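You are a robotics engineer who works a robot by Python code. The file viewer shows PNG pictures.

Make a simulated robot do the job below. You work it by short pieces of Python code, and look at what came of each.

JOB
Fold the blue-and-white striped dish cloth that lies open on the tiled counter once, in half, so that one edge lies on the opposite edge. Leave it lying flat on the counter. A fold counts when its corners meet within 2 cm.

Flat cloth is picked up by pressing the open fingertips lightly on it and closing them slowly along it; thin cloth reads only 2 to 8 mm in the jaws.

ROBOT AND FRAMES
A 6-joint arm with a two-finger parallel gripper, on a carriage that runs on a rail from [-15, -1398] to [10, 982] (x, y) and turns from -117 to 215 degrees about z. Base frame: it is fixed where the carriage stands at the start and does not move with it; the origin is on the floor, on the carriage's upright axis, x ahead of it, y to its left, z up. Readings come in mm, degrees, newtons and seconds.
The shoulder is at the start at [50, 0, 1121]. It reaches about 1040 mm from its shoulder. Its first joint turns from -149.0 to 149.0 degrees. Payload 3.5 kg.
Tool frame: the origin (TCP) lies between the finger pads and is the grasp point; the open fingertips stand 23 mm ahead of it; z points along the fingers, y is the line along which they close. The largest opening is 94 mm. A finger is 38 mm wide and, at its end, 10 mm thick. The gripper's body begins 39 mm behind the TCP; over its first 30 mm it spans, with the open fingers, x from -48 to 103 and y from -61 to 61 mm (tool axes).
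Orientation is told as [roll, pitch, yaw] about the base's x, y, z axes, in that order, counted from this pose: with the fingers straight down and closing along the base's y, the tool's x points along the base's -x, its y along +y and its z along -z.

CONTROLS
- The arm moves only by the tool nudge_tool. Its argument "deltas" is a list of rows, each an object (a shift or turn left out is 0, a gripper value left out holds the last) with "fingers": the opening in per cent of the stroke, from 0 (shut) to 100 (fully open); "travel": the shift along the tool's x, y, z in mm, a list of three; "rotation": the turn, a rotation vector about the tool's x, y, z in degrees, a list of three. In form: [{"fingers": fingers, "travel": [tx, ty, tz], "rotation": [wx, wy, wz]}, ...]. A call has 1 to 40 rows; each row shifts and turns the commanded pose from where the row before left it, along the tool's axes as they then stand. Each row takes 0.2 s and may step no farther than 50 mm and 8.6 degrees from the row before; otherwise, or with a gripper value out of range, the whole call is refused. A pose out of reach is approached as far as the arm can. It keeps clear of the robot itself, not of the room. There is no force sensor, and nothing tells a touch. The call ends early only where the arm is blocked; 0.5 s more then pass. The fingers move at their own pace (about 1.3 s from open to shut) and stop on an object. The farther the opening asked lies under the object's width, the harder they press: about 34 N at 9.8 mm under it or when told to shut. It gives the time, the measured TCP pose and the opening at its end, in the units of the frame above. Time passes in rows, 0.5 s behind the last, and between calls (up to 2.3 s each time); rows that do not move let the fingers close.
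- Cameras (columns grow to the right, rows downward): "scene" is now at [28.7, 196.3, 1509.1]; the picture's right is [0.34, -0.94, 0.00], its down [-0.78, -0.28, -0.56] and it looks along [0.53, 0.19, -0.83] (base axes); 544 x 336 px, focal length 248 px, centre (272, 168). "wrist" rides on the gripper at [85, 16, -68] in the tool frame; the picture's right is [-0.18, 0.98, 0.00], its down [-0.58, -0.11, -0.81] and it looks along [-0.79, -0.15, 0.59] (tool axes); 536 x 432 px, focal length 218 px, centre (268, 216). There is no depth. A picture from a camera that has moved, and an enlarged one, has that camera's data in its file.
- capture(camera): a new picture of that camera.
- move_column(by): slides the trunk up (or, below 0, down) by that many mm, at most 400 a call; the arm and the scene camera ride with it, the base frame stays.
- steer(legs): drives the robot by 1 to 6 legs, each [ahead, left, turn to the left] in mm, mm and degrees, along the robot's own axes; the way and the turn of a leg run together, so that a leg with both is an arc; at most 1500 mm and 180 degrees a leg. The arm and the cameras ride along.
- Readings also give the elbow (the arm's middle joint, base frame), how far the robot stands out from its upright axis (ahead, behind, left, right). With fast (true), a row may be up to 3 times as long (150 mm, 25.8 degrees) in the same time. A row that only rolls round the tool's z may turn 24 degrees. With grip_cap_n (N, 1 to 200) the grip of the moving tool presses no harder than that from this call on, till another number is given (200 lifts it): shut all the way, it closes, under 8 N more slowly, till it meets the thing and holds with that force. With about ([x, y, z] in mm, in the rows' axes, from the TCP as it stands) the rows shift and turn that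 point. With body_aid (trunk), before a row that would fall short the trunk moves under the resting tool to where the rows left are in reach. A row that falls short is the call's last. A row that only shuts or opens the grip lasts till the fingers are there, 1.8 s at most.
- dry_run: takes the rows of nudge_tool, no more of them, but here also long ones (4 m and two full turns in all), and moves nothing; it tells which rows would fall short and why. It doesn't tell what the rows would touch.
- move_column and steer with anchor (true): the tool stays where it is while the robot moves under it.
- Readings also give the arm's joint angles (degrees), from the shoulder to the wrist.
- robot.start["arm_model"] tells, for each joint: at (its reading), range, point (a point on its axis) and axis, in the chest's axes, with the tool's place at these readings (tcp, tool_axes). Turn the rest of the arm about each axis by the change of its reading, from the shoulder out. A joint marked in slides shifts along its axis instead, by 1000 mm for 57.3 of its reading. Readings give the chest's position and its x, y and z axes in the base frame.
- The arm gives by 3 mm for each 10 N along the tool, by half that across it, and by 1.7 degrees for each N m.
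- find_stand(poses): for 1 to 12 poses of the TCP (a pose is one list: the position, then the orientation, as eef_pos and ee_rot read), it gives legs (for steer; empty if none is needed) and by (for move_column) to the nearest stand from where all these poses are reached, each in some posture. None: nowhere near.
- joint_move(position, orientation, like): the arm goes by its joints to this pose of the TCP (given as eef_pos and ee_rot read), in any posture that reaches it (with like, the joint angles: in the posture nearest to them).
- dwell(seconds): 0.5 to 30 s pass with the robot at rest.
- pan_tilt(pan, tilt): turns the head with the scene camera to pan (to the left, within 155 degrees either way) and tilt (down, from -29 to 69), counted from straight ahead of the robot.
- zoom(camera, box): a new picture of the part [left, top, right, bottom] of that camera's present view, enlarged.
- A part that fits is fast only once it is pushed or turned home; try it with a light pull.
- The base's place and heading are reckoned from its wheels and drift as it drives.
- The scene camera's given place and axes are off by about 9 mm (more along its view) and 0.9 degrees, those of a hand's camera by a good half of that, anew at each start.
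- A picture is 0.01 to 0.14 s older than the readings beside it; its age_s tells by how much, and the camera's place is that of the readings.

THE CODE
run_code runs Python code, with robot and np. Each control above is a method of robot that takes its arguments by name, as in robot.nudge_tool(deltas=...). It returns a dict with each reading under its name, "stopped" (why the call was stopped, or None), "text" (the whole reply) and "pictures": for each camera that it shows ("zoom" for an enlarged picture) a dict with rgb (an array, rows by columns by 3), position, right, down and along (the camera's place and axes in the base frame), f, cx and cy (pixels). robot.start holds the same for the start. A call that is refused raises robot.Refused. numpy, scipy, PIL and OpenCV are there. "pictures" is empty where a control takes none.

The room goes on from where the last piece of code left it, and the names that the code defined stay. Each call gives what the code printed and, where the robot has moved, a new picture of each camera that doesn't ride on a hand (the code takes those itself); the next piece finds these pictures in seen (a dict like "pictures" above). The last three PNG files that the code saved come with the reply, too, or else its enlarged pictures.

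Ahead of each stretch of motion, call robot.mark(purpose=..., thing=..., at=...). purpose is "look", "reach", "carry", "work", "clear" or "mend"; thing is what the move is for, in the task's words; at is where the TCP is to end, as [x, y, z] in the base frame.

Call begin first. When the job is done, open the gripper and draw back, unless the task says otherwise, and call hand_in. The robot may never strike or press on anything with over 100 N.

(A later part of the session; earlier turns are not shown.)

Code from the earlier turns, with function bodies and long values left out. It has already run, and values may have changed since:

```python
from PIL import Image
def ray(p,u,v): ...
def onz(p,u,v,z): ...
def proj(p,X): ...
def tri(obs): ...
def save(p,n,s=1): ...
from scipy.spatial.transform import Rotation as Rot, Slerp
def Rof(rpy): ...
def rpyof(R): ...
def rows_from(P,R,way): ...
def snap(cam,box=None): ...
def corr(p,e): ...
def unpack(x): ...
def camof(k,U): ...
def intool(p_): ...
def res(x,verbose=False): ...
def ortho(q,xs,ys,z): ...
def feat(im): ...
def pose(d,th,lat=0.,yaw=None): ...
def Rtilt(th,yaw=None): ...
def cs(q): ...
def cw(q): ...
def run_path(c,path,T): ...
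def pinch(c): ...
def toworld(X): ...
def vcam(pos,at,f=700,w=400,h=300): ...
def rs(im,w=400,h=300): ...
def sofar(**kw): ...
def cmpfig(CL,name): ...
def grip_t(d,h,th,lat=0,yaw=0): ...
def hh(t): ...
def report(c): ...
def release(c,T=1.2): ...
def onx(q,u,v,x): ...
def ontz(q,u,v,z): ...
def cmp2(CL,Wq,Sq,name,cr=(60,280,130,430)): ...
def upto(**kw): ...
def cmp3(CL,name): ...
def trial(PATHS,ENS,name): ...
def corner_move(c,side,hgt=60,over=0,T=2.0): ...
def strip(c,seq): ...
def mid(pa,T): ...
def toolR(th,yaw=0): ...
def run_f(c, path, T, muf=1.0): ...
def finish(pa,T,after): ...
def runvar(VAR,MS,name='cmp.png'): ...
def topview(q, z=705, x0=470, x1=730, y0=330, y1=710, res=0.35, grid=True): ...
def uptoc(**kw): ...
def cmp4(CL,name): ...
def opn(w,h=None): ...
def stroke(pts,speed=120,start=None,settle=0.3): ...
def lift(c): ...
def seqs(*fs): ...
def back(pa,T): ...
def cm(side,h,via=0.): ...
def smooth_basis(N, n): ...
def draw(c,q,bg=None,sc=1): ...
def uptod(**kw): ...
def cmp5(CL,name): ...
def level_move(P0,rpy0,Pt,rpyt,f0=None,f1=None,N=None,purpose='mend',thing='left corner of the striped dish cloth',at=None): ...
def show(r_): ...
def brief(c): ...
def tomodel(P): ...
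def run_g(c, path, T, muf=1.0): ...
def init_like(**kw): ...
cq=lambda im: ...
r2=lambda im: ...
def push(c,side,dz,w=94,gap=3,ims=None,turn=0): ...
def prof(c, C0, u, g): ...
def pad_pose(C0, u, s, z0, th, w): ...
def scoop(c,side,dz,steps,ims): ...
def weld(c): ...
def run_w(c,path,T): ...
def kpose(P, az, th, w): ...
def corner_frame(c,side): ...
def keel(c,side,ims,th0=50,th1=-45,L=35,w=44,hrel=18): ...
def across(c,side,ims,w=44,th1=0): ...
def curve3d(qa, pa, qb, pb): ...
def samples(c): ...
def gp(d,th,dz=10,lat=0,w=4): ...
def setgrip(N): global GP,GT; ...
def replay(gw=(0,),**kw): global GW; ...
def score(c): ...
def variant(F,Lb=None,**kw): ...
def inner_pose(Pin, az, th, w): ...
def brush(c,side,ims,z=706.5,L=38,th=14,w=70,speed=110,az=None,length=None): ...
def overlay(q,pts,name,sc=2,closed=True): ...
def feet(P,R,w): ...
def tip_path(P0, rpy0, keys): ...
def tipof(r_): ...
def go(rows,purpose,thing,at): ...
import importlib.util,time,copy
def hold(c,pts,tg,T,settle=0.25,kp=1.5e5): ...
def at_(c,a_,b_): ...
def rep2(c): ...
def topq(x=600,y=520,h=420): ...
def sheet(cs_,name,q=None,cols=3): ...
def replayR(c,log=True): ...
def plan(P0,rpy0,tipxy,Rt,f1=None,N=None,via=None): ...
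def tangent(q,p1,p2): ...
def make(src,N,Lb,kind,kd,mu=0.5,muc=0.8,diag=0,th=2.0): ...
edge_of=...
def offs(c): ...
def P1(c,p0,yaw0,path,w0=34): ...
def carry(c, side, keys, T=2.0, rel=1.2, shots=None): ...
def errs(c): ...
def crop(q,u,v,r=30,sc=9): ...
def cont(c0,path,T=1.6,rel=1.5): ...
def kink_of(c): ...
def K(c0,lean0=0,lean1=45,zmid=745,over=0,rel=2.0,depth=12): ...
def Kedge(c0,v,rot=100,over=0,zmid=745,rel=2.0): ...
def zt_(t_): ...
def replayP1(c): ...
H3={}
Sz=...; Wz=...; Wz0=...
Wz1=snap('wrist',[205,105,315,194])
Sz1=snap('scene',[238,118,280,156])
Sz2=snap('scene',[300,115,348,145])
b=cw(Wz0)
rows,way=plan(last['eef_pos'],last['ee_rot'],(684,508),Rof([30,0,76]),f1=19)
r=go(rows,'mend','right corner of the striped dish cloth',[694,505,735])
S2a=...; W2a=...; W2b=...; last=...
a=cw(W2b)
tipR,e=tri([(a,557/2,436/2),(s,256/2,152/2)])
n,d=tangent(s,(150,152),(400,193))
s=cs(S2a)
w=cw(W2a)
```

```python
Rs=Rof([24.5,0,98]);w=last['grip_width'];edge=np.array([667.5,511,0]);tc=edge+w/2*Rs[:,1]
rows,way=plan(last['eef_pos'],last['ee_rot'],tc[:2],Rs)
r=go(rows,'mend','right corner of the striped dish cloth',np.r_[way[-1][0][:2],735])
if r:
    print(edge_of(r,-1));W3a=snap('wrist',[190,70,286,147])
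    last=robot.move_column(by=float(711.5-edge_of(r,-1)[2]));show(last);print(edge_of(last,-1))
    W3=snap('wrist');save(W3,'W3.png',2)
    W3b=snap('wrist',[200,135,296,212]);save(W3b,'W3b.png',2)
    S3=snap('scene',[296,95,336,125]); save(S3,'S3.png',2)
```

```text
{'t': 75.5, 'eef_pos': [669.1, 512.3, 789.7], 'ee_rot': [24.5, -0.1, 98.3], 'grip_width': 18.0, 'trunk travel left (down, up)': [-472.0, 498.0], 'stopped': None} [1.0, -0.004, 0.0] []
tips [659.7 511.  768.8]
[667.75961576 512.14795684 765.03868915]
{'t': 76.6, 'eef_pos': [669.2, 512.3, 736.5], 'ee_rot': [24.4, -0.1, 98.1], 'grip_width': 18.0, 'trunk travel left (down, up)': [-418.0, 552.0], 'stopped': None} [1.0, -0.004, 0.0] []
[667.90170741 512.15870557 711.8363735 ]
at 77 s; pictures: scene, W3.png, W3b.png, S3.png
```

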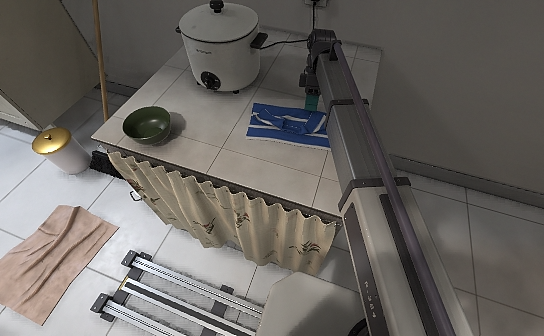

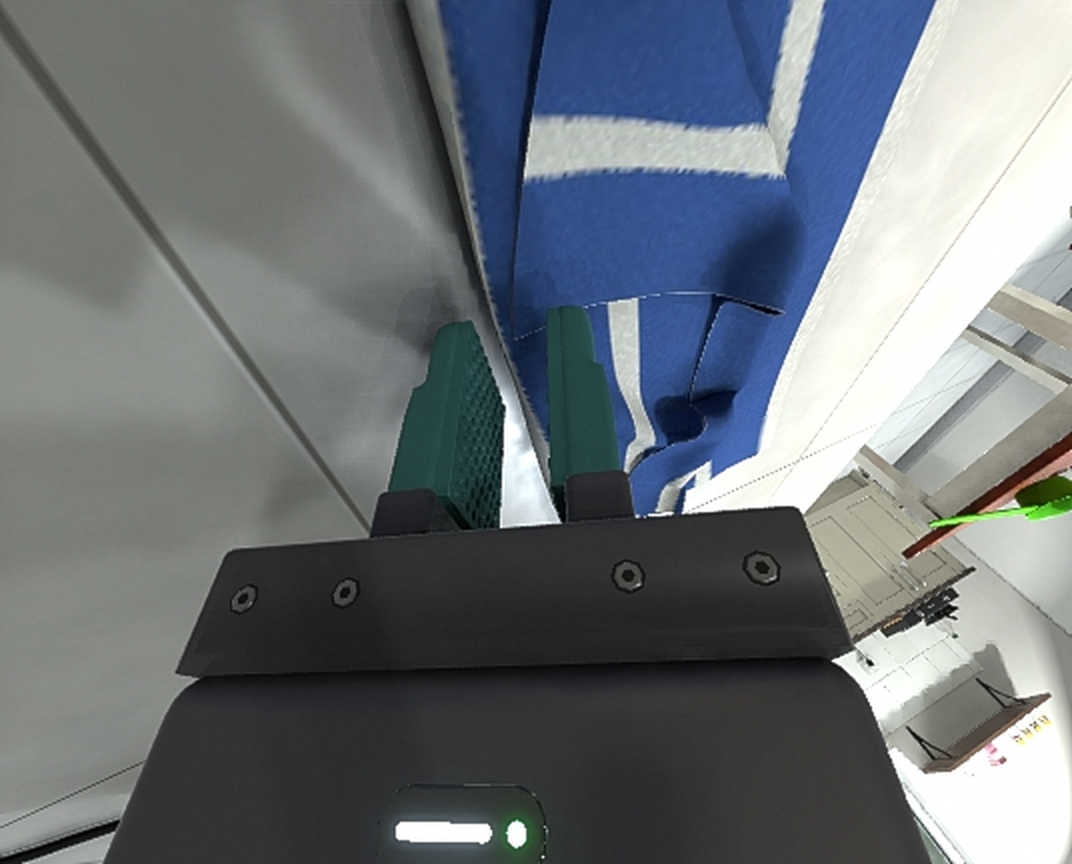

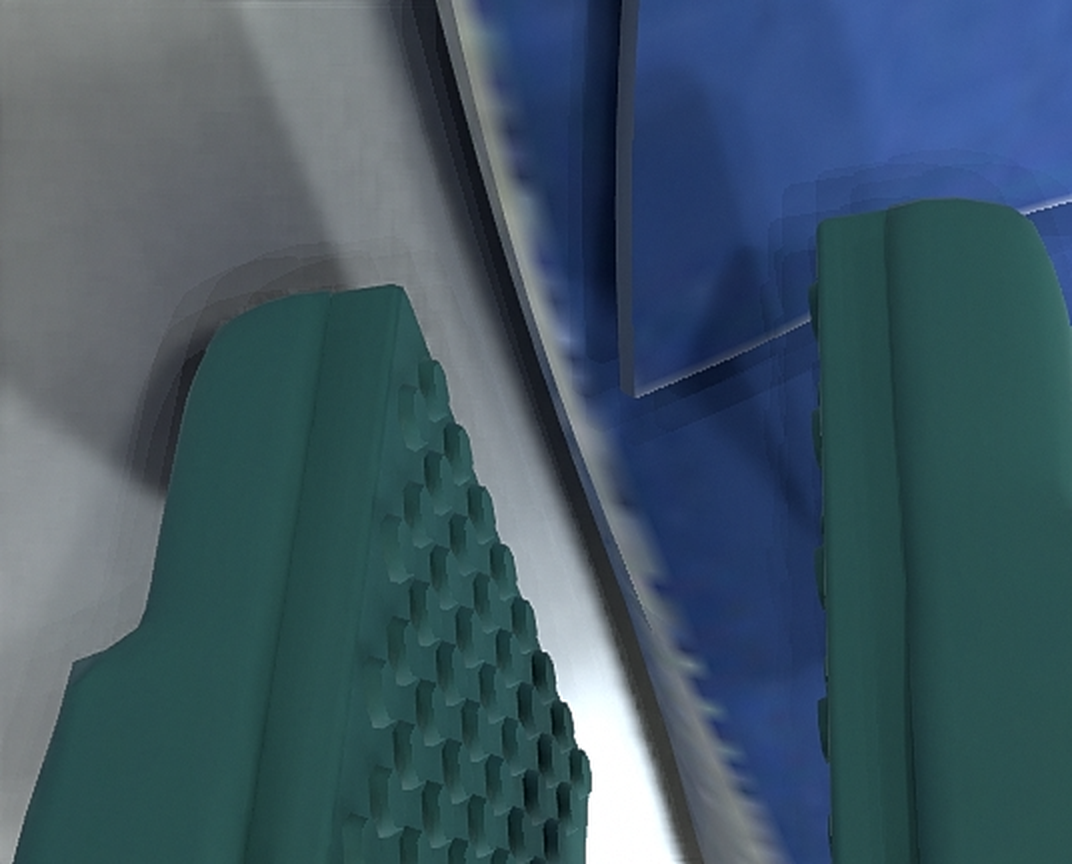

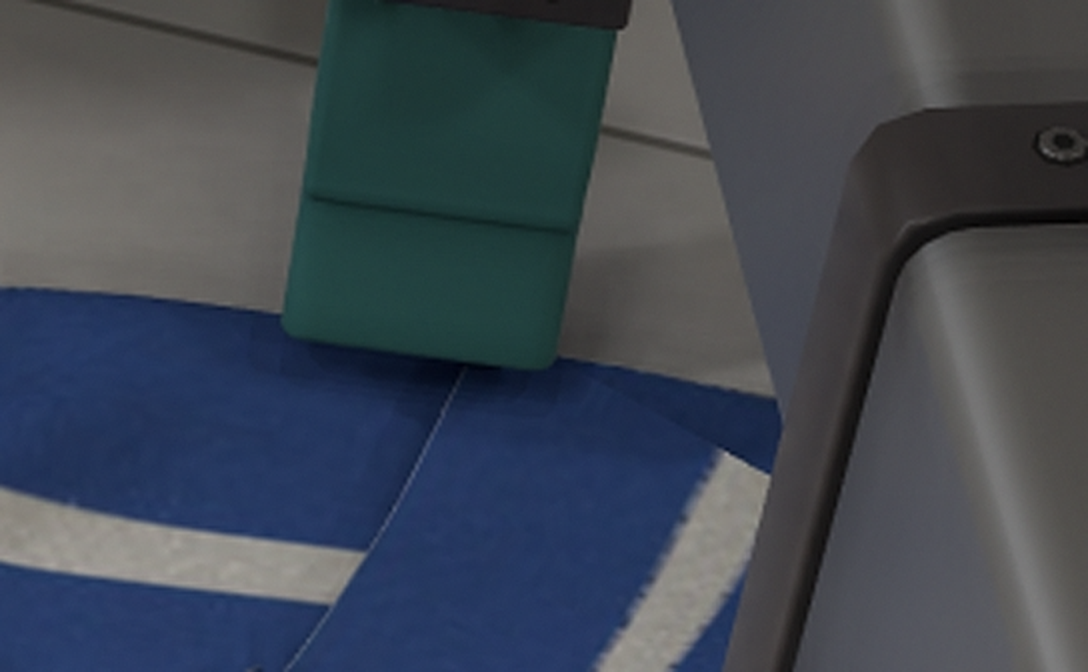

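```python
save(W3a,'W3a.png',2)
b=cw(W3b);P_=np.array(last['eef_pos']);R_=Rof(last['ee_rot'])
for nm,obs in [('W2b+W3b',[(cw(W2b),557/2,436/2),(b,637/2,397/2)]),('scene+W3b',[(cs(Sz2),256/2,152/2),(b,637/2,397/2)])]:
    X,e=tri(obs);print(nm,X.round(1),np.round(e,2),'tool',((X-P_)@R_).round(1))
for p_ in ([19,-9,23],[-19,-9,23],[19,9,23]): print(p_,(proj(b,P_+R_@np.array(p_,float))*2).round(0))
# finger corner ray, in tool axes
for uv in [(402,286),(590,770),(820,222)]:
    o,d=ray(b,uv[0]/2,uv[1]/2);o=(o-P_)@R_;d=d@R_
    print(uv,[(o+d*(x-o[0])/d[0]).round(1) for x in ((19,18,17) if uv[1]<500 else (-19,-18,-17))])
o,d=ray(b,637/2,397/2);o=(o-P_)@R_;d=d@R_;print('tip ray',[(o+d*(x-o[0])/d[0]).round(1) for x in (13,11,9,7)])
s=cs(S3);print('scene finger ends',[((onz(s,u/2,v/2,722.5)-P_)@R_).round(1) for u,v in [(283,332),(555,366)]],((onz(s,463/2,370/2,713)-P_)@R_).round(1))
```

```text
W2b+W3b [658.  506.5 705.6] [0.25 0.25] tool [ 4.2 -1.9 33.1]
scene+W3b [660.8 500.3 713.9] [0.8 0.8] tool [10.7 -0.2 24.7]
[19, -9, 23] [409. 332.]
[-19, -9, 23] [598. 827.]
[19, 9, 23] [792. 277.]
(402, 286) [array([19. , -9.6, 26.4]), array([ 18. , -10.1,  27.7]), array([ 17. , -10.5,  29. ])]
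(590, 770) [array([-19. ,  -9.6,  27.4]), array([-18. ,  -9.4,  26.6]), array([-17. ,  -9.1,  25.8])]
(820, 222) [array([19. , 10.4, 26.5]), array([18. , 10.2, 27.8]), array([17. , 10.1, 29.1])]
tip ray [array([13. ,  0.5, 23.3]), array([11. , -0. , 25.5]), array([ 9. , -0.5, 27.8]), array([ 7. , -1. , 30.1])]
scene finger ends [array([-18.7,  17.2,  23.2]), array([20.1, 16.8, 22.9])] [ 7.6  6.3 28.7]
at 77 s; pictures: W3a.png
```

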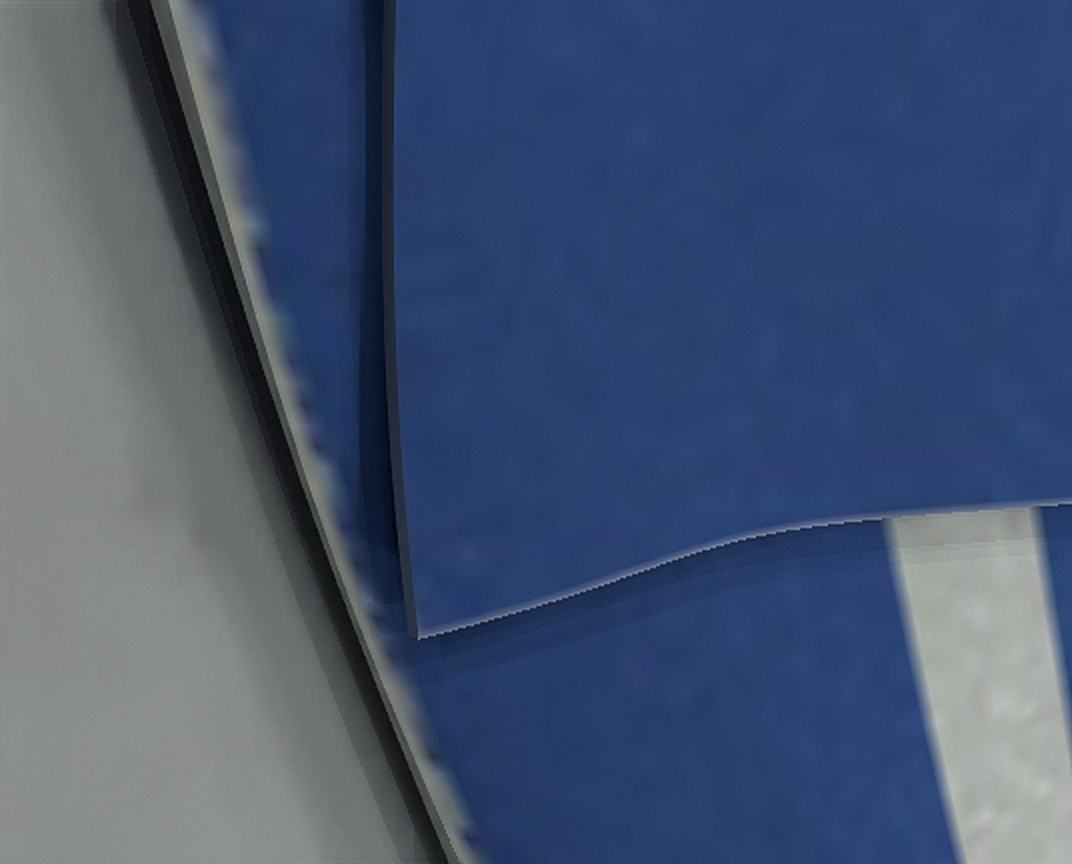

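```python
T0=tipof(last);R_=Rof(last['ee_rot']);d_=np.array([np.cos(np.radians(188)),np.sin(np.radians(188))])
keys=[(*(T0[:2]+d_*s),R_,None) for s in (4.5,8.5,11.5)]
rows,way=tip_path(np.array(last['eef_pos']),last['ee_rot'],keys)
r=go(rows,'mend','right corner of the striped dish cloth',way[-1][0])
if r:
    last=r;print(edge_of(last,-1))
    W4=snap('wrist');save(W4,'W4.png',2)
    W4b=snap('wrist',[200,135,296,212]);save(W4b,'W4b.png',2)
```

```text
{'t': 77.5, 'eef_pos': [657.6, 510.1, 737.9], 'ee_rot': [24.4, -0.1, 98.1], 'grip_width': 18.0, 'trunk travel left (down, up)': [-418.0, 552.0], 'stopped': None} [1.0, -0.004, 0.0] []
tips [648.2 508.8 717. ]
[656.30170741 509.95870557 713.2363735 ]
at 77 s; pictures: scene, W4.png, W4b.png
```

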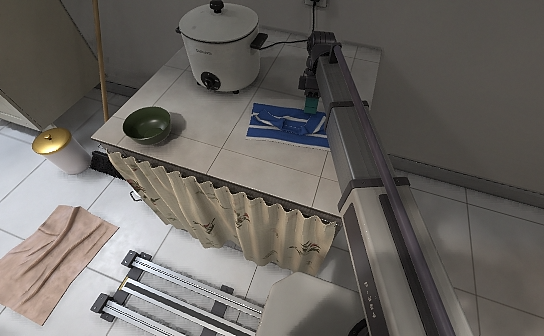

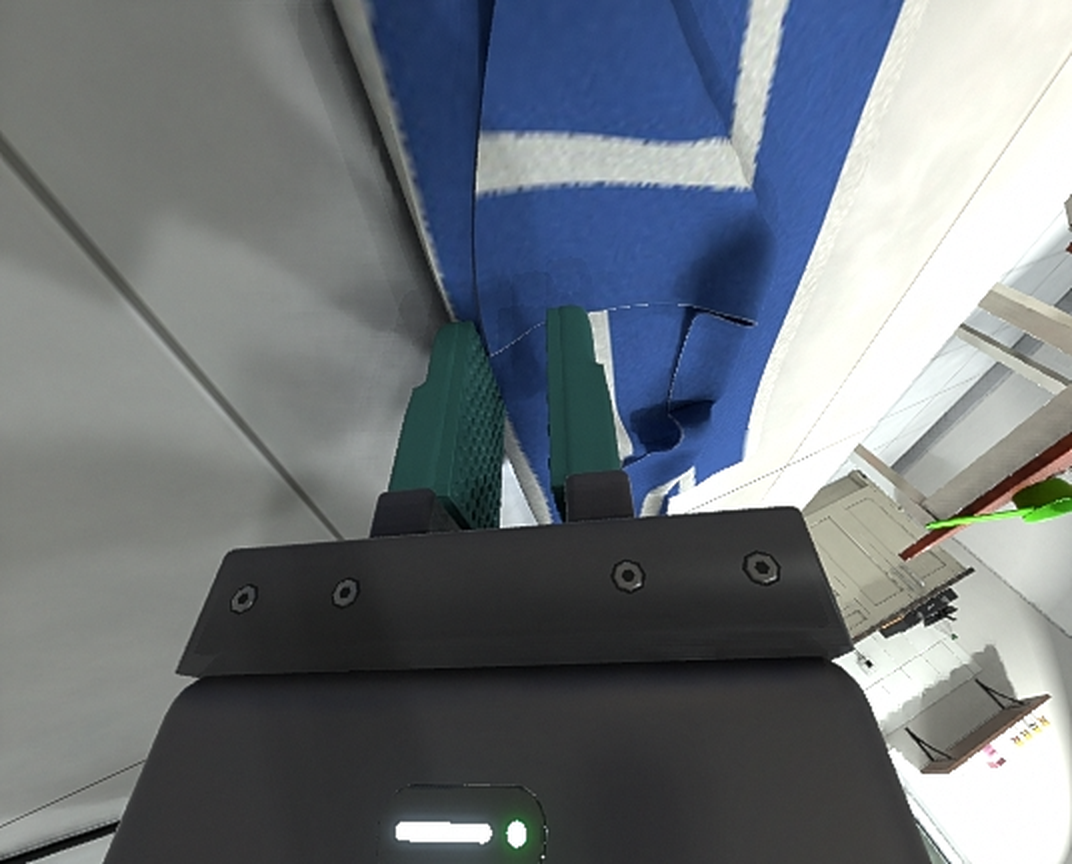

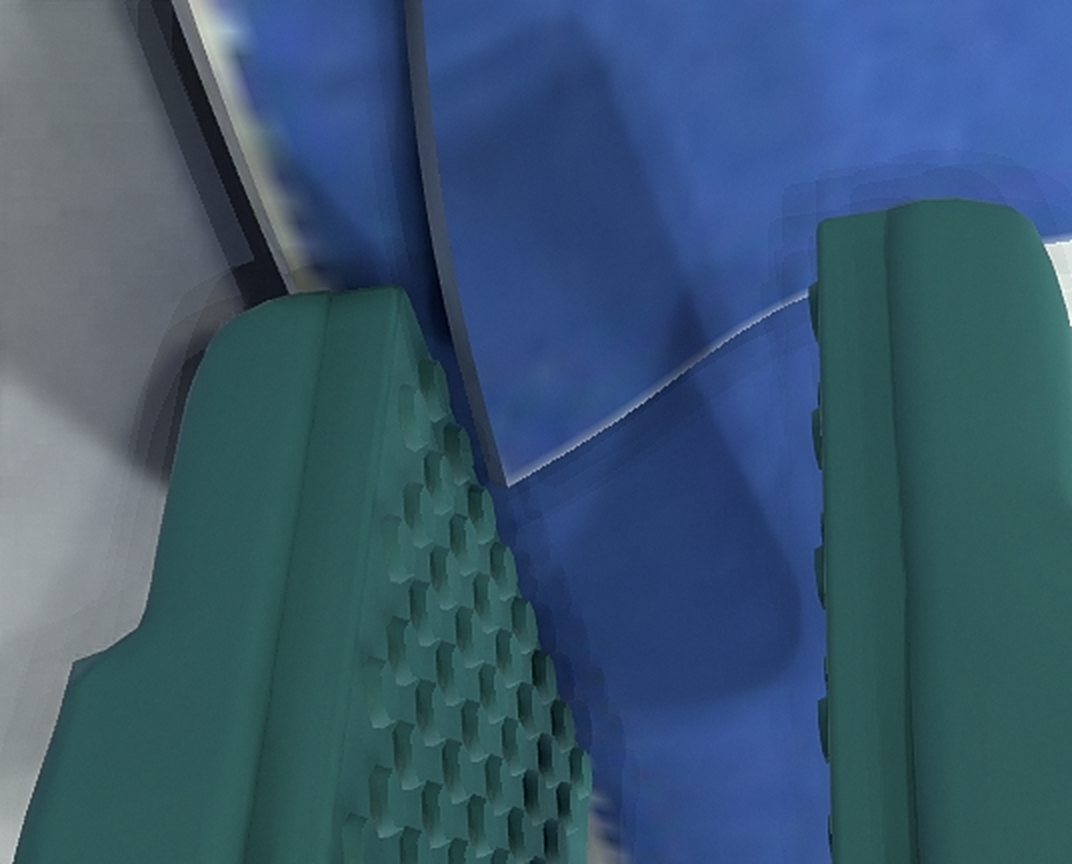

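```python
b=cw(W4b);P_=np.array(last['eef_pos']);R_=Rof(last['ee_rot'])
def toolray(q,u,v,xs):
    o,d=ray(q,u/2,v/2);o=(o-P_)@R_;d=d@R_;return [(o+d*(x-o[0])/d[0]).round(1).tolist() for x in xs]
print('tip',toolray(b,510,485,(12,10,8,6)));print('old tip in tool',((np.array([660.8,500.9,715])-P_)@R_).round(1))
print('edge',toolray(b,650,395,(10,8,6)),toolray(b,808,295,(10,8,6)))
print('side',toolray(b,450,290,(21,19,17)))
print('stripe at side edge before/after',onz(cw(W3),524/2,181/2,710).round(1),onz(cw(W4),476/2,193/2,710).round(1))
print('kink',onz(cw(W3),783/2,313/2,726).round(1),onz(cw(W4),756/2,323/2,726).round(1))
print('upper stripe',onz(cw(W3),637/2,298/2,703).round(1),onz(cw(W4),607/2,311/2,703).round(1))
S4=snap('scene',[296,95,336,125]); save(S4,'S4.png',2)
```

```text
tip [[12.0, -6.1, 17.5], [10.0, -6.8, 19.7], [8.0, -7.5, 21.8], [6.0, -8.1, 24.0]]
old tip in tool [  9.6 -11.2  20.1]
edge [[10.0, -0.1, 24.6], [8.0, -0.6, 26.9], [6.0, -1.1, 29.2]] [[10.0, 7.8, 30.3], [8.0, 7.5, 32.7], [6.0, 7.2, 35.2]]
side [[21.0, -6.6, 20.8], [19.0, -7.4, 23.3], [17.0, -8.2, 25.9]]
stripe at side edge before/after [653.1 461.8 710. ] [652.6 462.1 710. ]
kink [572.  512.6 726. ] [570.7 513.6 726. ]
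upper stripe [613.4 507.4 703. ] [612.8 509.2 703. ]
at 77 s; pictures: S4.png
```

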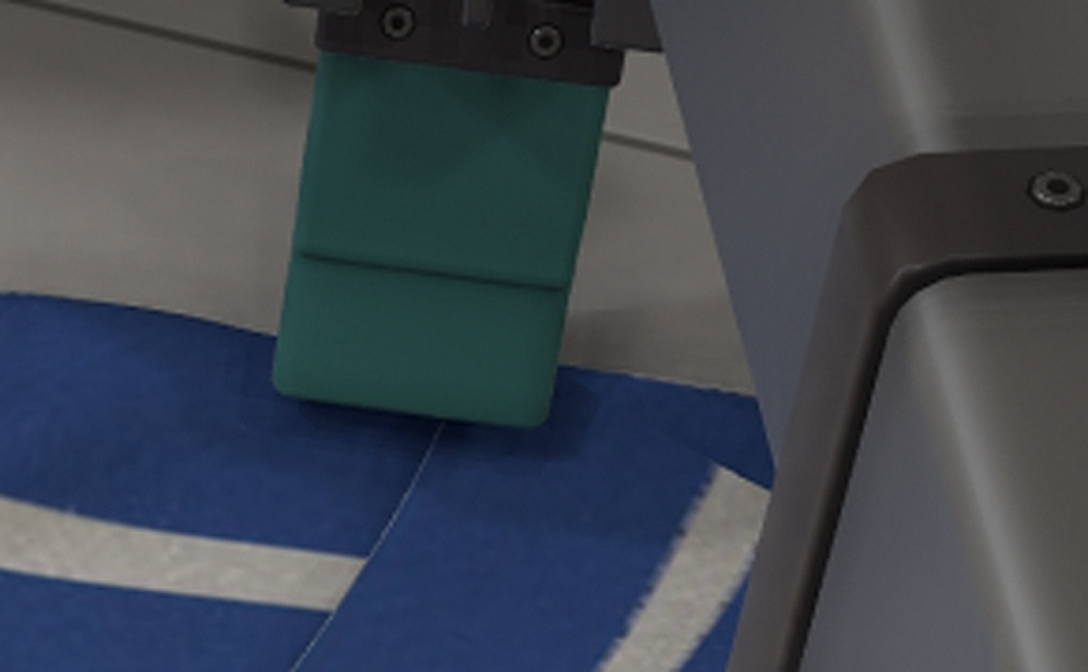

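```python
T0=tipof(last);R_=Rof(last['ee_rot'])
keys=[(*(T0[:2]+d_*s),R_,f) for s,f in ((0.6,13),(1.2,7),(1.8,0),(2.2,0))]
rows,way=tip_path(np.array(last['eef_pos']),last['ee_rot'],keys)
r=go(rows,'mend','right corner of the striped dish cloth',way[-1][0])
if r:
    last=r
    W5=snap('wrist');save(W5,'W5.png',2)
    W5b=snap('wrist',[200,125,296,202]);save(W5b,'W5b.png',2)
```

```text
{'t': 79.1, 'eef_pos': [654.9, 510.4, 736.7], 'ee_rot': [24.3, -0.1, 98.1], 'grip_width': 1.5, 'trunk travel left (down, up)': [-418.0, 552.0], 'stopped': None} [1.0, -0.004, 0.0] []
tips [645.5 509.1 715.7]
at 79 s; pictures: scene, W5.png, W5b.png
```

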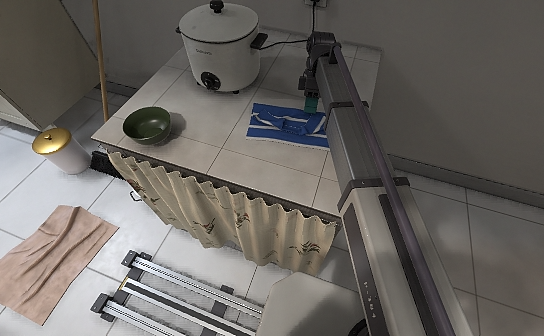

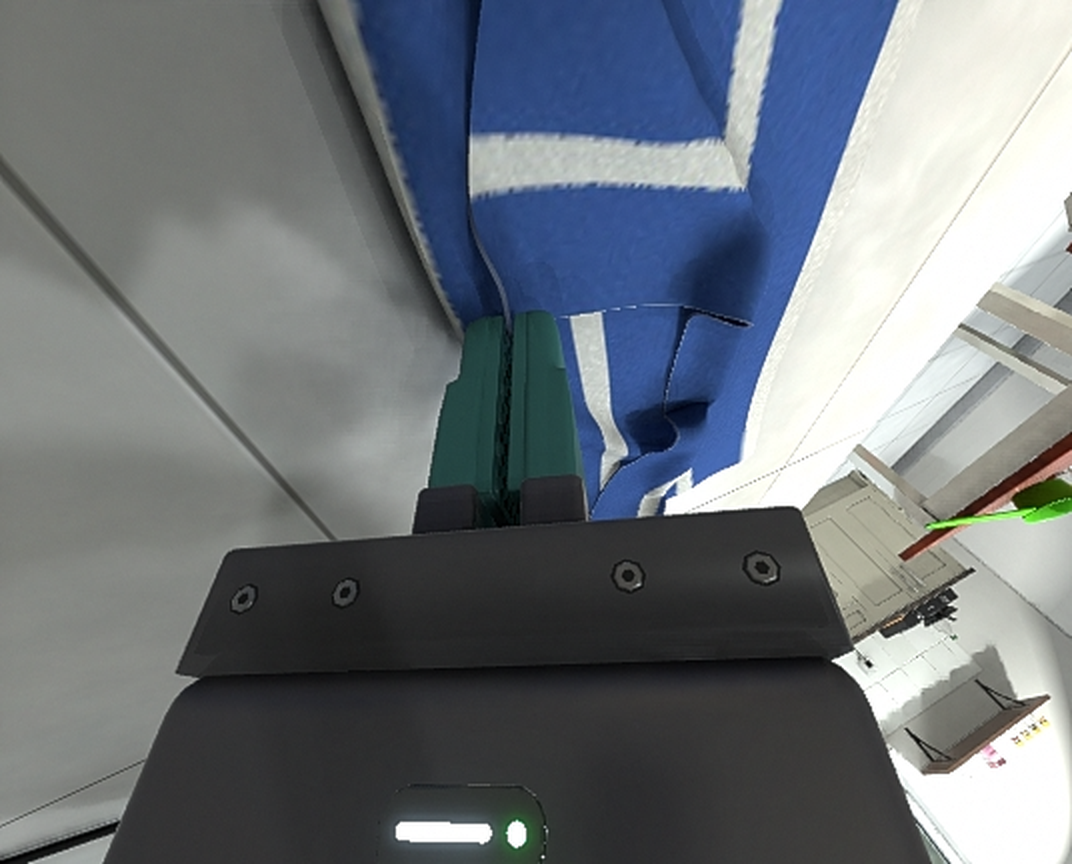

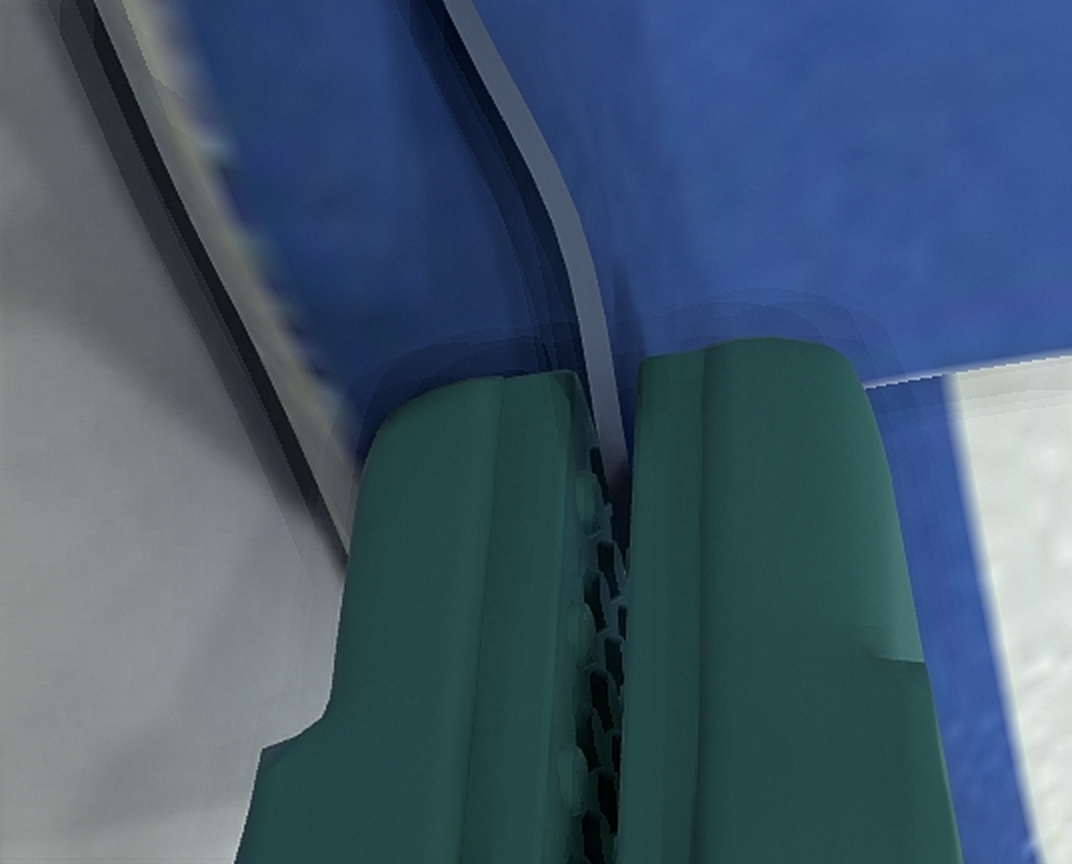

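```python
print(last['joint angles'])
c0=copy.deepcopy(H3[(21,13,'h',4e4,0.17,1.0,2)][1]);c0.mu=0.5
pts4=[(302,151),(302,-151),(302,0),(0,151),(0,-151),(0,45),(0,-5),(94,0),(94,140),(190,140),(190,-140),(190,0),(94,-140),(38,-151)]
tg4=[(482,667,700.7),(523,367,700.7),(506,518,700.7),(616,654,716),(650,501,720),(583,568,705),(588,521,705),(612,535,703),(590,672,704),(592,677,700.7),(631,402,700.7),(617,534,700.7),(627,414,714),(653,462,712)]
t=time.time();hold(c0,pts4,tg4,0.8,0.3);c0.kb=c0.kb*(10.5/13)**3;c0.mu=0.2;release(c0,0.6);print(offs(c0),rep2(c0));C5=c0
O6={}
for nm,kk in [('low',[(640,495,750,60,30),(590,440,765,90,35),(545,392,750,120,40),(527,372,720,135,40),(524,368,712,135,40)]),
              ('high',[(640,495,780,70,30),(585,465,825,90,35),(548,420,795,110,40),(527,380,745,130,40),(524,368,712,135,40)])]:
    c=copy.deepcopy(C5);O6[nm]=carry(c,'R',kk,2.4,1.2,3);print(nm,errs(c),offs(c),at_(c,302,151),at_(c,302,-151),round(time.time()-t))
sheet([C5]+O6['low'][1:]+[C5]+O6['high'][1:],'mod.png',q=topq(590,520,440),cols=4)
```

```text
[-23.1, 0.0, 9.8, 9.1, 6.6, -113.5, -73.9]
[[6.0, 1.0], [3.0, 1.0], [6.0, 8.0]] tipL [612. 664. 704.] tipR [652. 497. 710.] NL [489. 669. 700.] NR [526. 370. 700.] mid [575. 528. 704.] up94 [602. 564. 702.] xmax 676 top 722
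low L [ 67. -51.   4.] R [0. 1. 2.] mid [0. 2. 2.] [[0.0, 1.0], [0.0, 1.0], [0.0, 1.0]] [490. 670. 700.] [526. 371. 700.] 28
high L [ 67. -50.   4.] R [-1.  3.  1.] mid [0. 3. 2.] [[1.0, 1.0], [0.0, 0.0], [0.0, 1.0]] [490. 670. 700.] [527. 370. 700.] 46
at 79 s; pictures: mod.png
```

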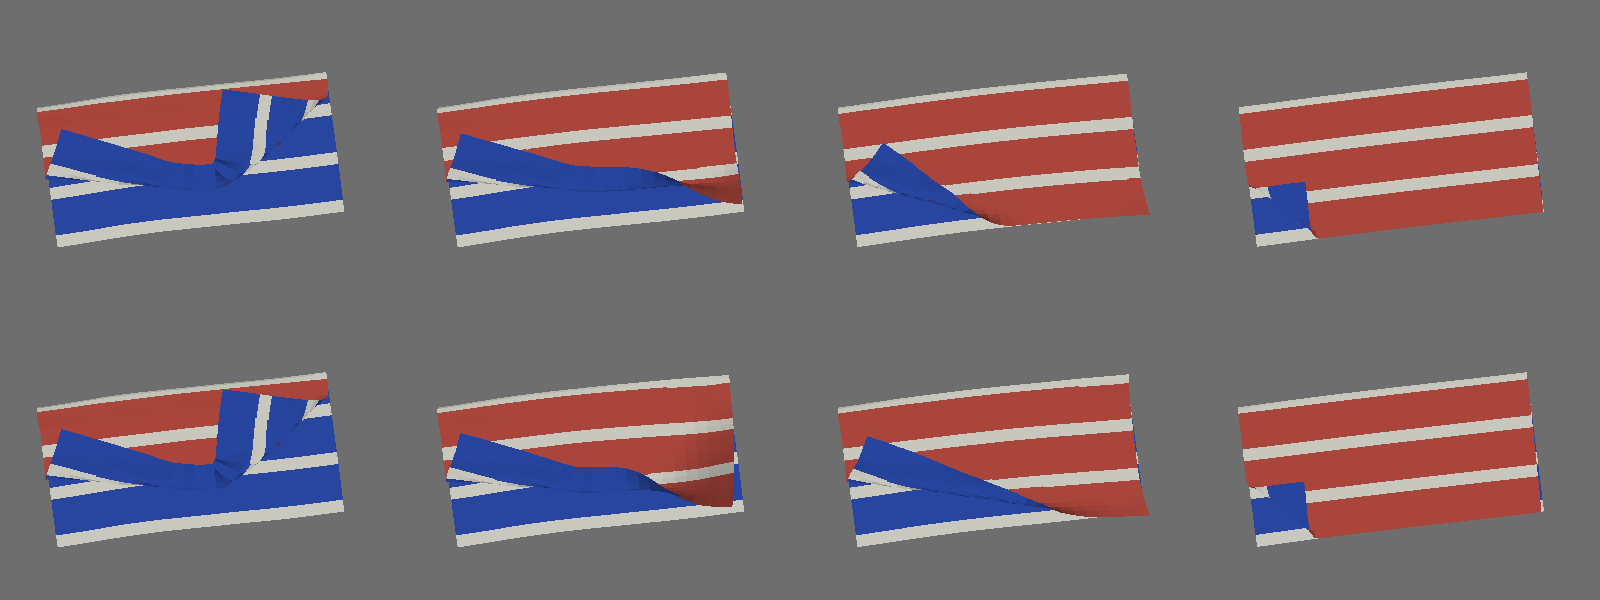

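```python
def Rlean(th,az,yaw):
    # fingers lean by th toward azimuth az; yaw as in Rof
    a=np.radians(az);ax=np.array([np.sin(a),-np.cos(a),0])
    return Rot.from_rotvec(ax*np.radians(th)).as_matrix()@Rof([0,0,yaw])
print(np.abs(Rlean(24.3,188.1,98.1)-Rof(last['ee_rot'])).max())
def smooth_keys(K,n):
    K=np.array(K,float);from scipy.interpolate import PchipInterpolator
    f=PchipInterpolator(np.linspace(0,1,len(K)),K,axis=0);s=np.arange(1,n+1)/n;s=0.6*s+0.4*(3*s*s-2*s**3);return f(s)
T0=tipof(last)
K1=[(T0[0],T0[1],24.3,188.1,98.1),(625,487,29,150,118),(592,452,38,112,140),(558,418,44,88,158)]
keys=[(k[0],k[1],Rlean(*k[2:]),0) for k in smooth_keys(K1,15)]
P0=np.array(last['eef_pos']);rows,way=tip_path(P0,last['ee_rot'],keys)
print(max(np.linalg.norm(r_['rotation']) for r_ in rows),[round((p_[0]+23*p_[1][:,2])[2])+32 for p_ in way]);d=robot.dry_run(deltas=rows)['text'];print(d)
if d.startswith('every'):
    robot.mark(purpose='work',thing='right corner of the striped dish cloth',at=[520,372,737])
    r=robot.move_column(by=32);show(r);W6a=snap('wrist');save(W6a,'W6a.png',2);last=r
    if r['grip_width']>0.8:
        rows,way=tip_path(np.array(r['eef_pos']),r['ee_rot'],keys)
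        r=go(rows,'work','right corner of the striped dish cloth',[520,372,737])
        if r:
            last=r;W6=snap('wrist');save(W6,'W6.png',2);S6=snap('scene',[240,100,370,180]);save(S6,'S6.png',2)
```

```text
0.0017453283658983804
9.117986949376663 [748, 749, 750, 752, 754, 757, 760, 765, 769, 773, 776, 779, 782, 784, 785]
every row is in reach
{'t': 80.1, 'eef_pos': [655.6, 510.6, 768.8], 'ee_rot': [24.3, -0.1, 98.1], 'grip_width': 1.5, 'trunk travel left (down, up)': [-450.0, 520.0], 'stopped': None} [1.0, -0.004, 0.0] []
Traceback (most recent call last):
  File "code124", line 19, in <module>
    r=go(rows,'work','right corner of the striped dish cloth',[520,372,737])
  File "code76", line 12, in go
    r_=robot.nudge_tool(deltas=rows);show(r_);print('tips',tipof(r_).round(1));return r_
Refused: row 8 steps farther than a row can; nothing moved
at 80 s; pictures: scene, W6a.png
```

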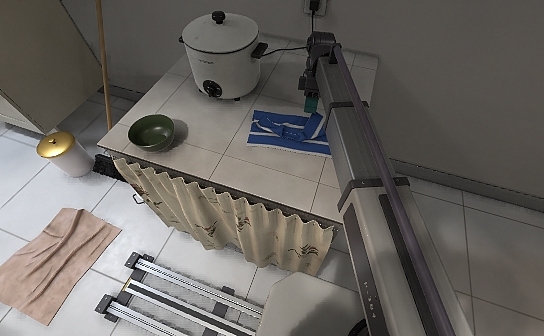

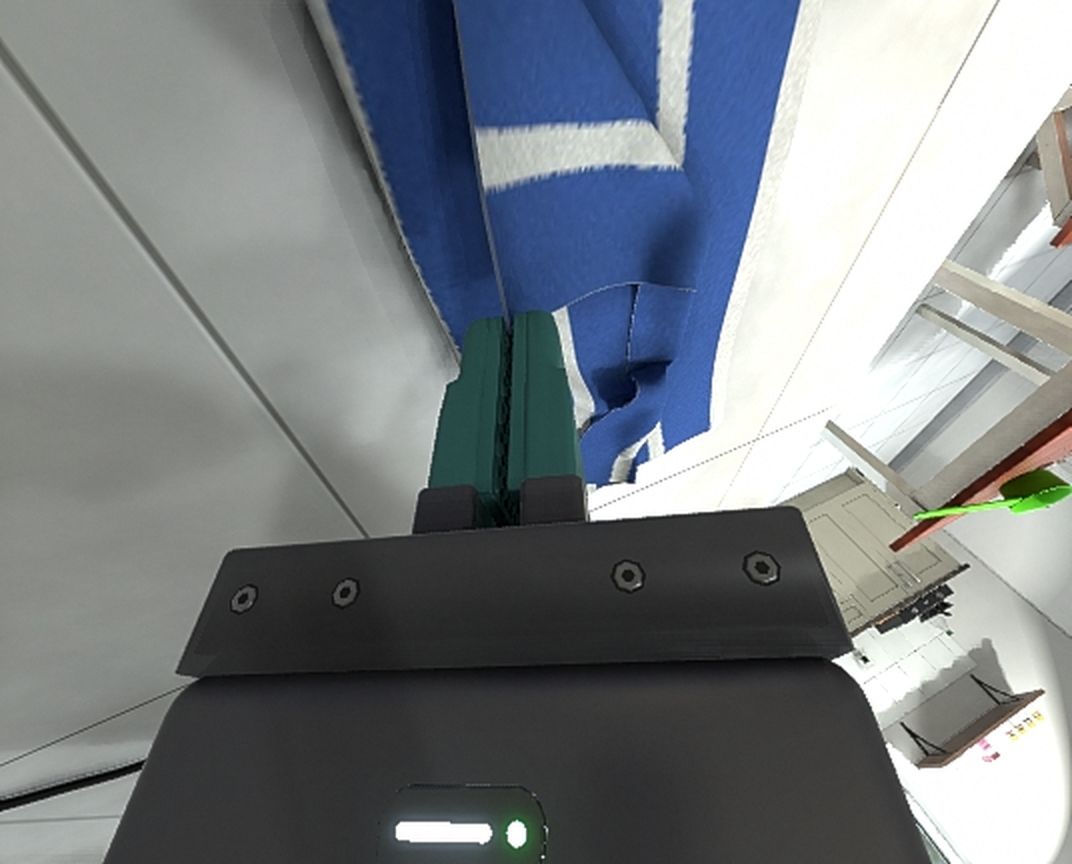

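```python
T0=tipof(last);K1[0]=(T0[0],T0[1],24.3,188.1,98.1)
keys=[(k[0],k[1],Rlean(*k[2:]),0) for k in smooth_keys(K1,18)]
rows,way=tip_path(np.array(last['eef_pos']),last['ee_rot'],keys);print(max(np.linalg.norm(r_['rotation']) for r_ in rows))
r=go(rows,'work','right corner of the striped dish cloth',[520,372,737])
if r:
    last=r;print(last['joint angles']);W6=snap('wrist');save(W6,'W6.png',2);S6=snap('scene',[240,100,370,180]);save(S6,'S6.png',2)
```

```text
7.5884695160173194
{'t': 84.3, 'eef_pos': [558.2, 402.4, 800.5], 'ee_rot': [-42.1, -13.7, 162.8], 'grip_width': 0.9, 'trunk travel left (down, up)': [-450.0, 520.0], 'stopped': None} [1.0, -0.004, 0.0] []
tips [558.9 418.3 783.9]
[-5.5, 0.0, 3.2, 2.6, 43.6, -84.8, -154.4]
at 84 s; pictures: scene, W6.png, S6.png
```

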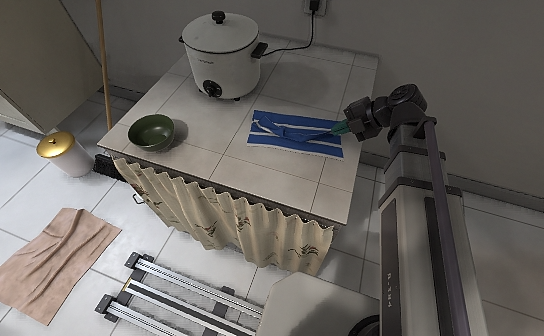

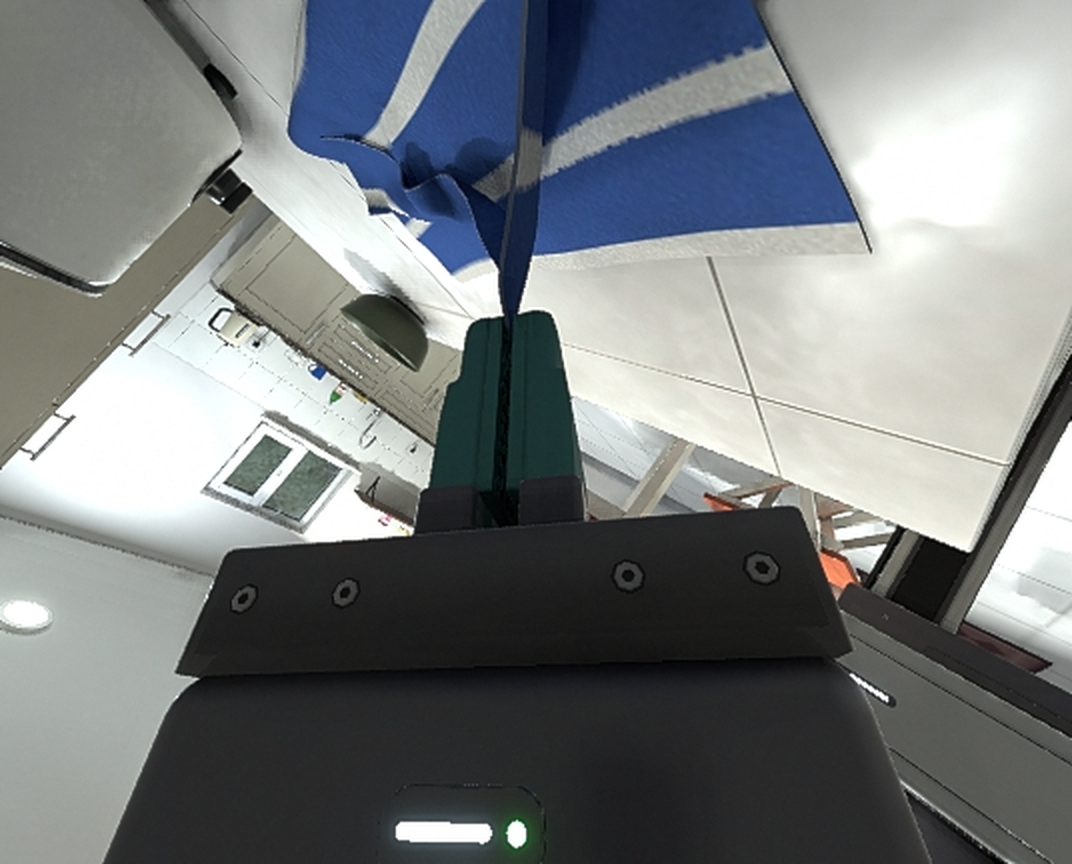

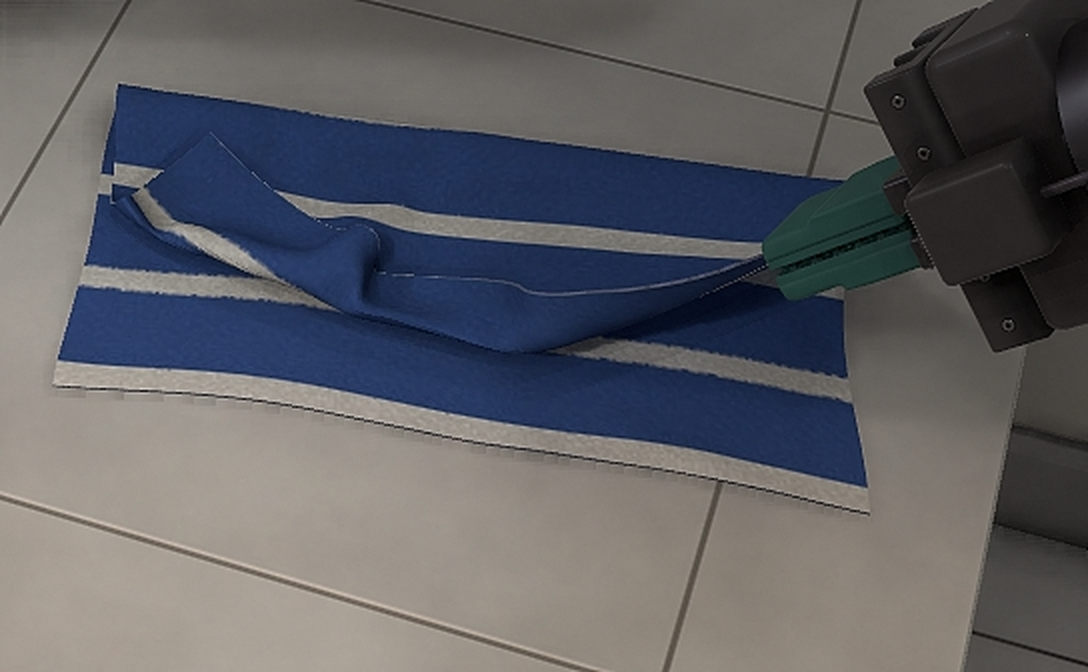

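```python
T0=tipof(last)
K2=[(T0[0],T0[1],44,88,158),(538,411,37,86,160),(524,397,29,84,161),(517,383,21,82,161)]
keys=[(k[0],k[1],Rlean(*k[2:]),0) for k in smooth_keys(K2,8)]
rows,way=tip_path(np.array(last['eef_pos']),last['ee_rot'],keys);print(max(np.linalg.norm(r_['rotation']) for r_ in rows),[round((p_[0]+23*p_[1][:,2])[2]) for p_ in way])
r=go(rows,'work','right corner of the striped dish cloth',[516,371,735])
if r:
    last=r;print(last['joint angles']);W7=snap('wrist');save(W7,'W7.png',2);S7=snap('scene',[240,100,370,180]);save(S7,'S7.png',2)
```

```text
3.6853530347649404 [780, 774, 768, 761, 755, 749, 745, 742]
{'t': 86.4, 'eef_pos': [515.3, 375.0, 764.7], 'ee_rot': [-20.5, -4.1, 162.0], 'grip_width': 0.9, 'trunk travel left (down, up)': [-450.0, 520.0], 'stopped': None} [1.0, -0.004, 0.0] []
tips [516.3 383.1 743.2]
[-9.8, 0.0, 2.0, 1.4, 20.2, -84.0, -152.8]
at 86 s; pictures: scene, W7.png, S7.png
```

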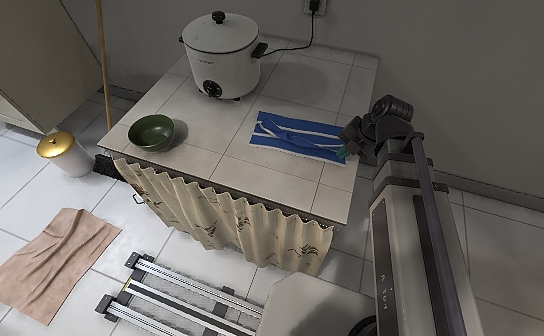

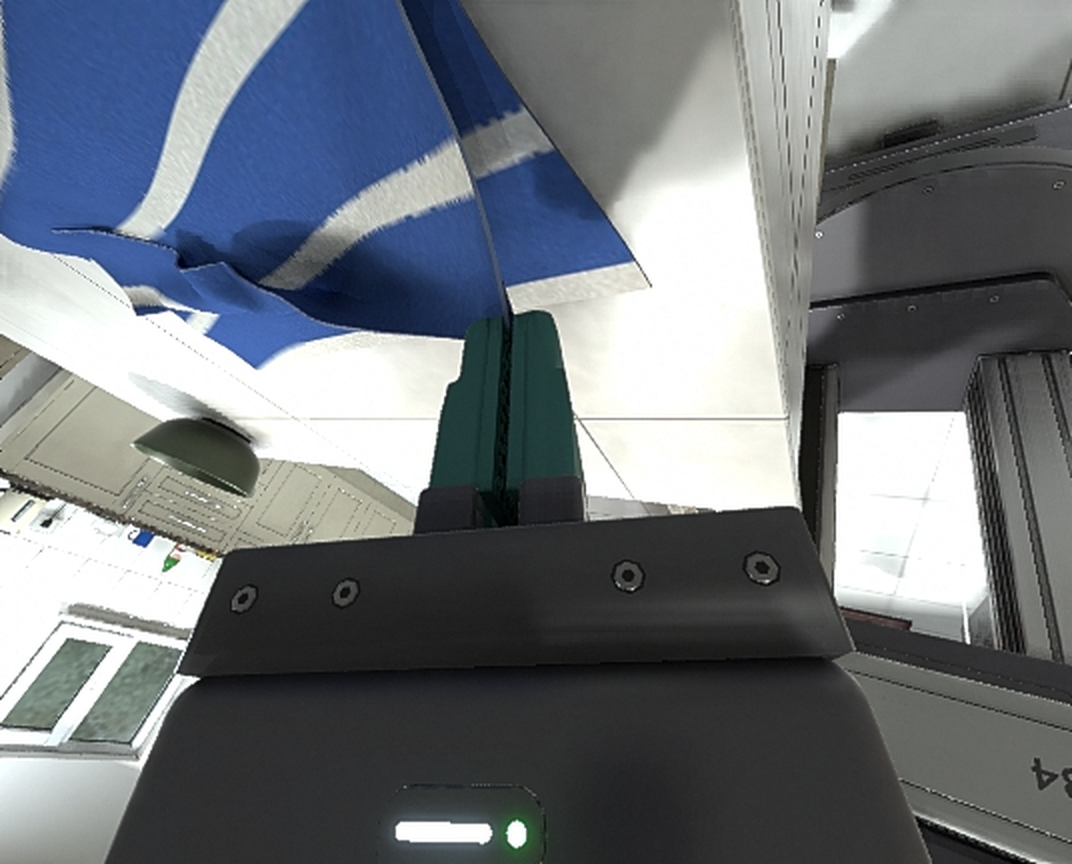

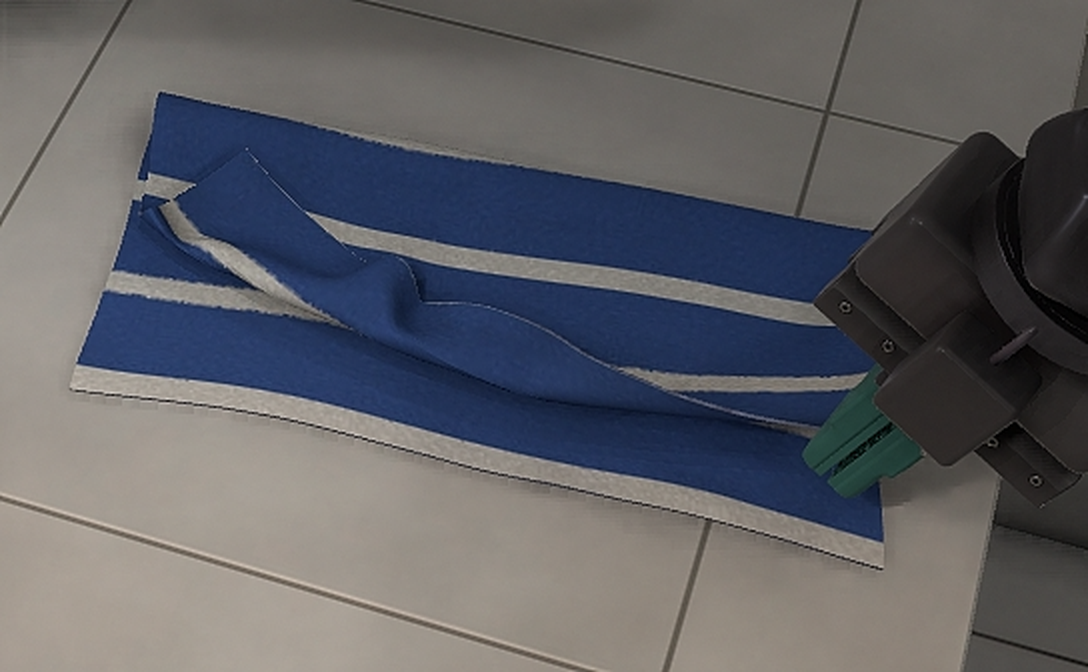

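```python
Image.fromarray(topview(cs(S7),z=703,x0=460,x1=700,y0=330,y1=700,res=0.33)).save('tv.png')
s=cs(S7);w=cw(W7)
print('NR',onz(s,884/2,569/2,701).round(1),onz(w,651/2,287/2,701).round(1),'NL',onz(s,69/2,389/2,701).round(1))
print('edge',curve3d(s,[(425,303),(470,305),(520,322),(570,347),(620,374),(680,399),(750,419),(810,434)],w,[(180,268),(225,263),(262,285),(300,313),(350,329),(410,336),(465,340)]))
print('side stripe',onz(w,452/2,138/2,728).round(1))
W7b=snap('wrist',[215,120,311,197]);save(W7b,'W7b.png',2)
```

```text
NR [501.4 358.  701. ] [503.2 358.  701. ] NL [482.7 660.8 701. ]
edge [[564.4 546.1 704.7   0. ]
 [562.8 528.3 711.9   0. ]
 [554.6 507.3 719.    0. ]
 [541.9 485.9 727.1   0.1]
 [533.2 465.5 729.6   0.1]
 [527.6 442.5 731.3   0.1]
 [524.3 417.2 734.2   0.1]
 [524.4 398.4 737.9   3.1]]
side stripe [570.5 374.3 728. ]
at 86 s; pictures: tv.png, W7b.png
```

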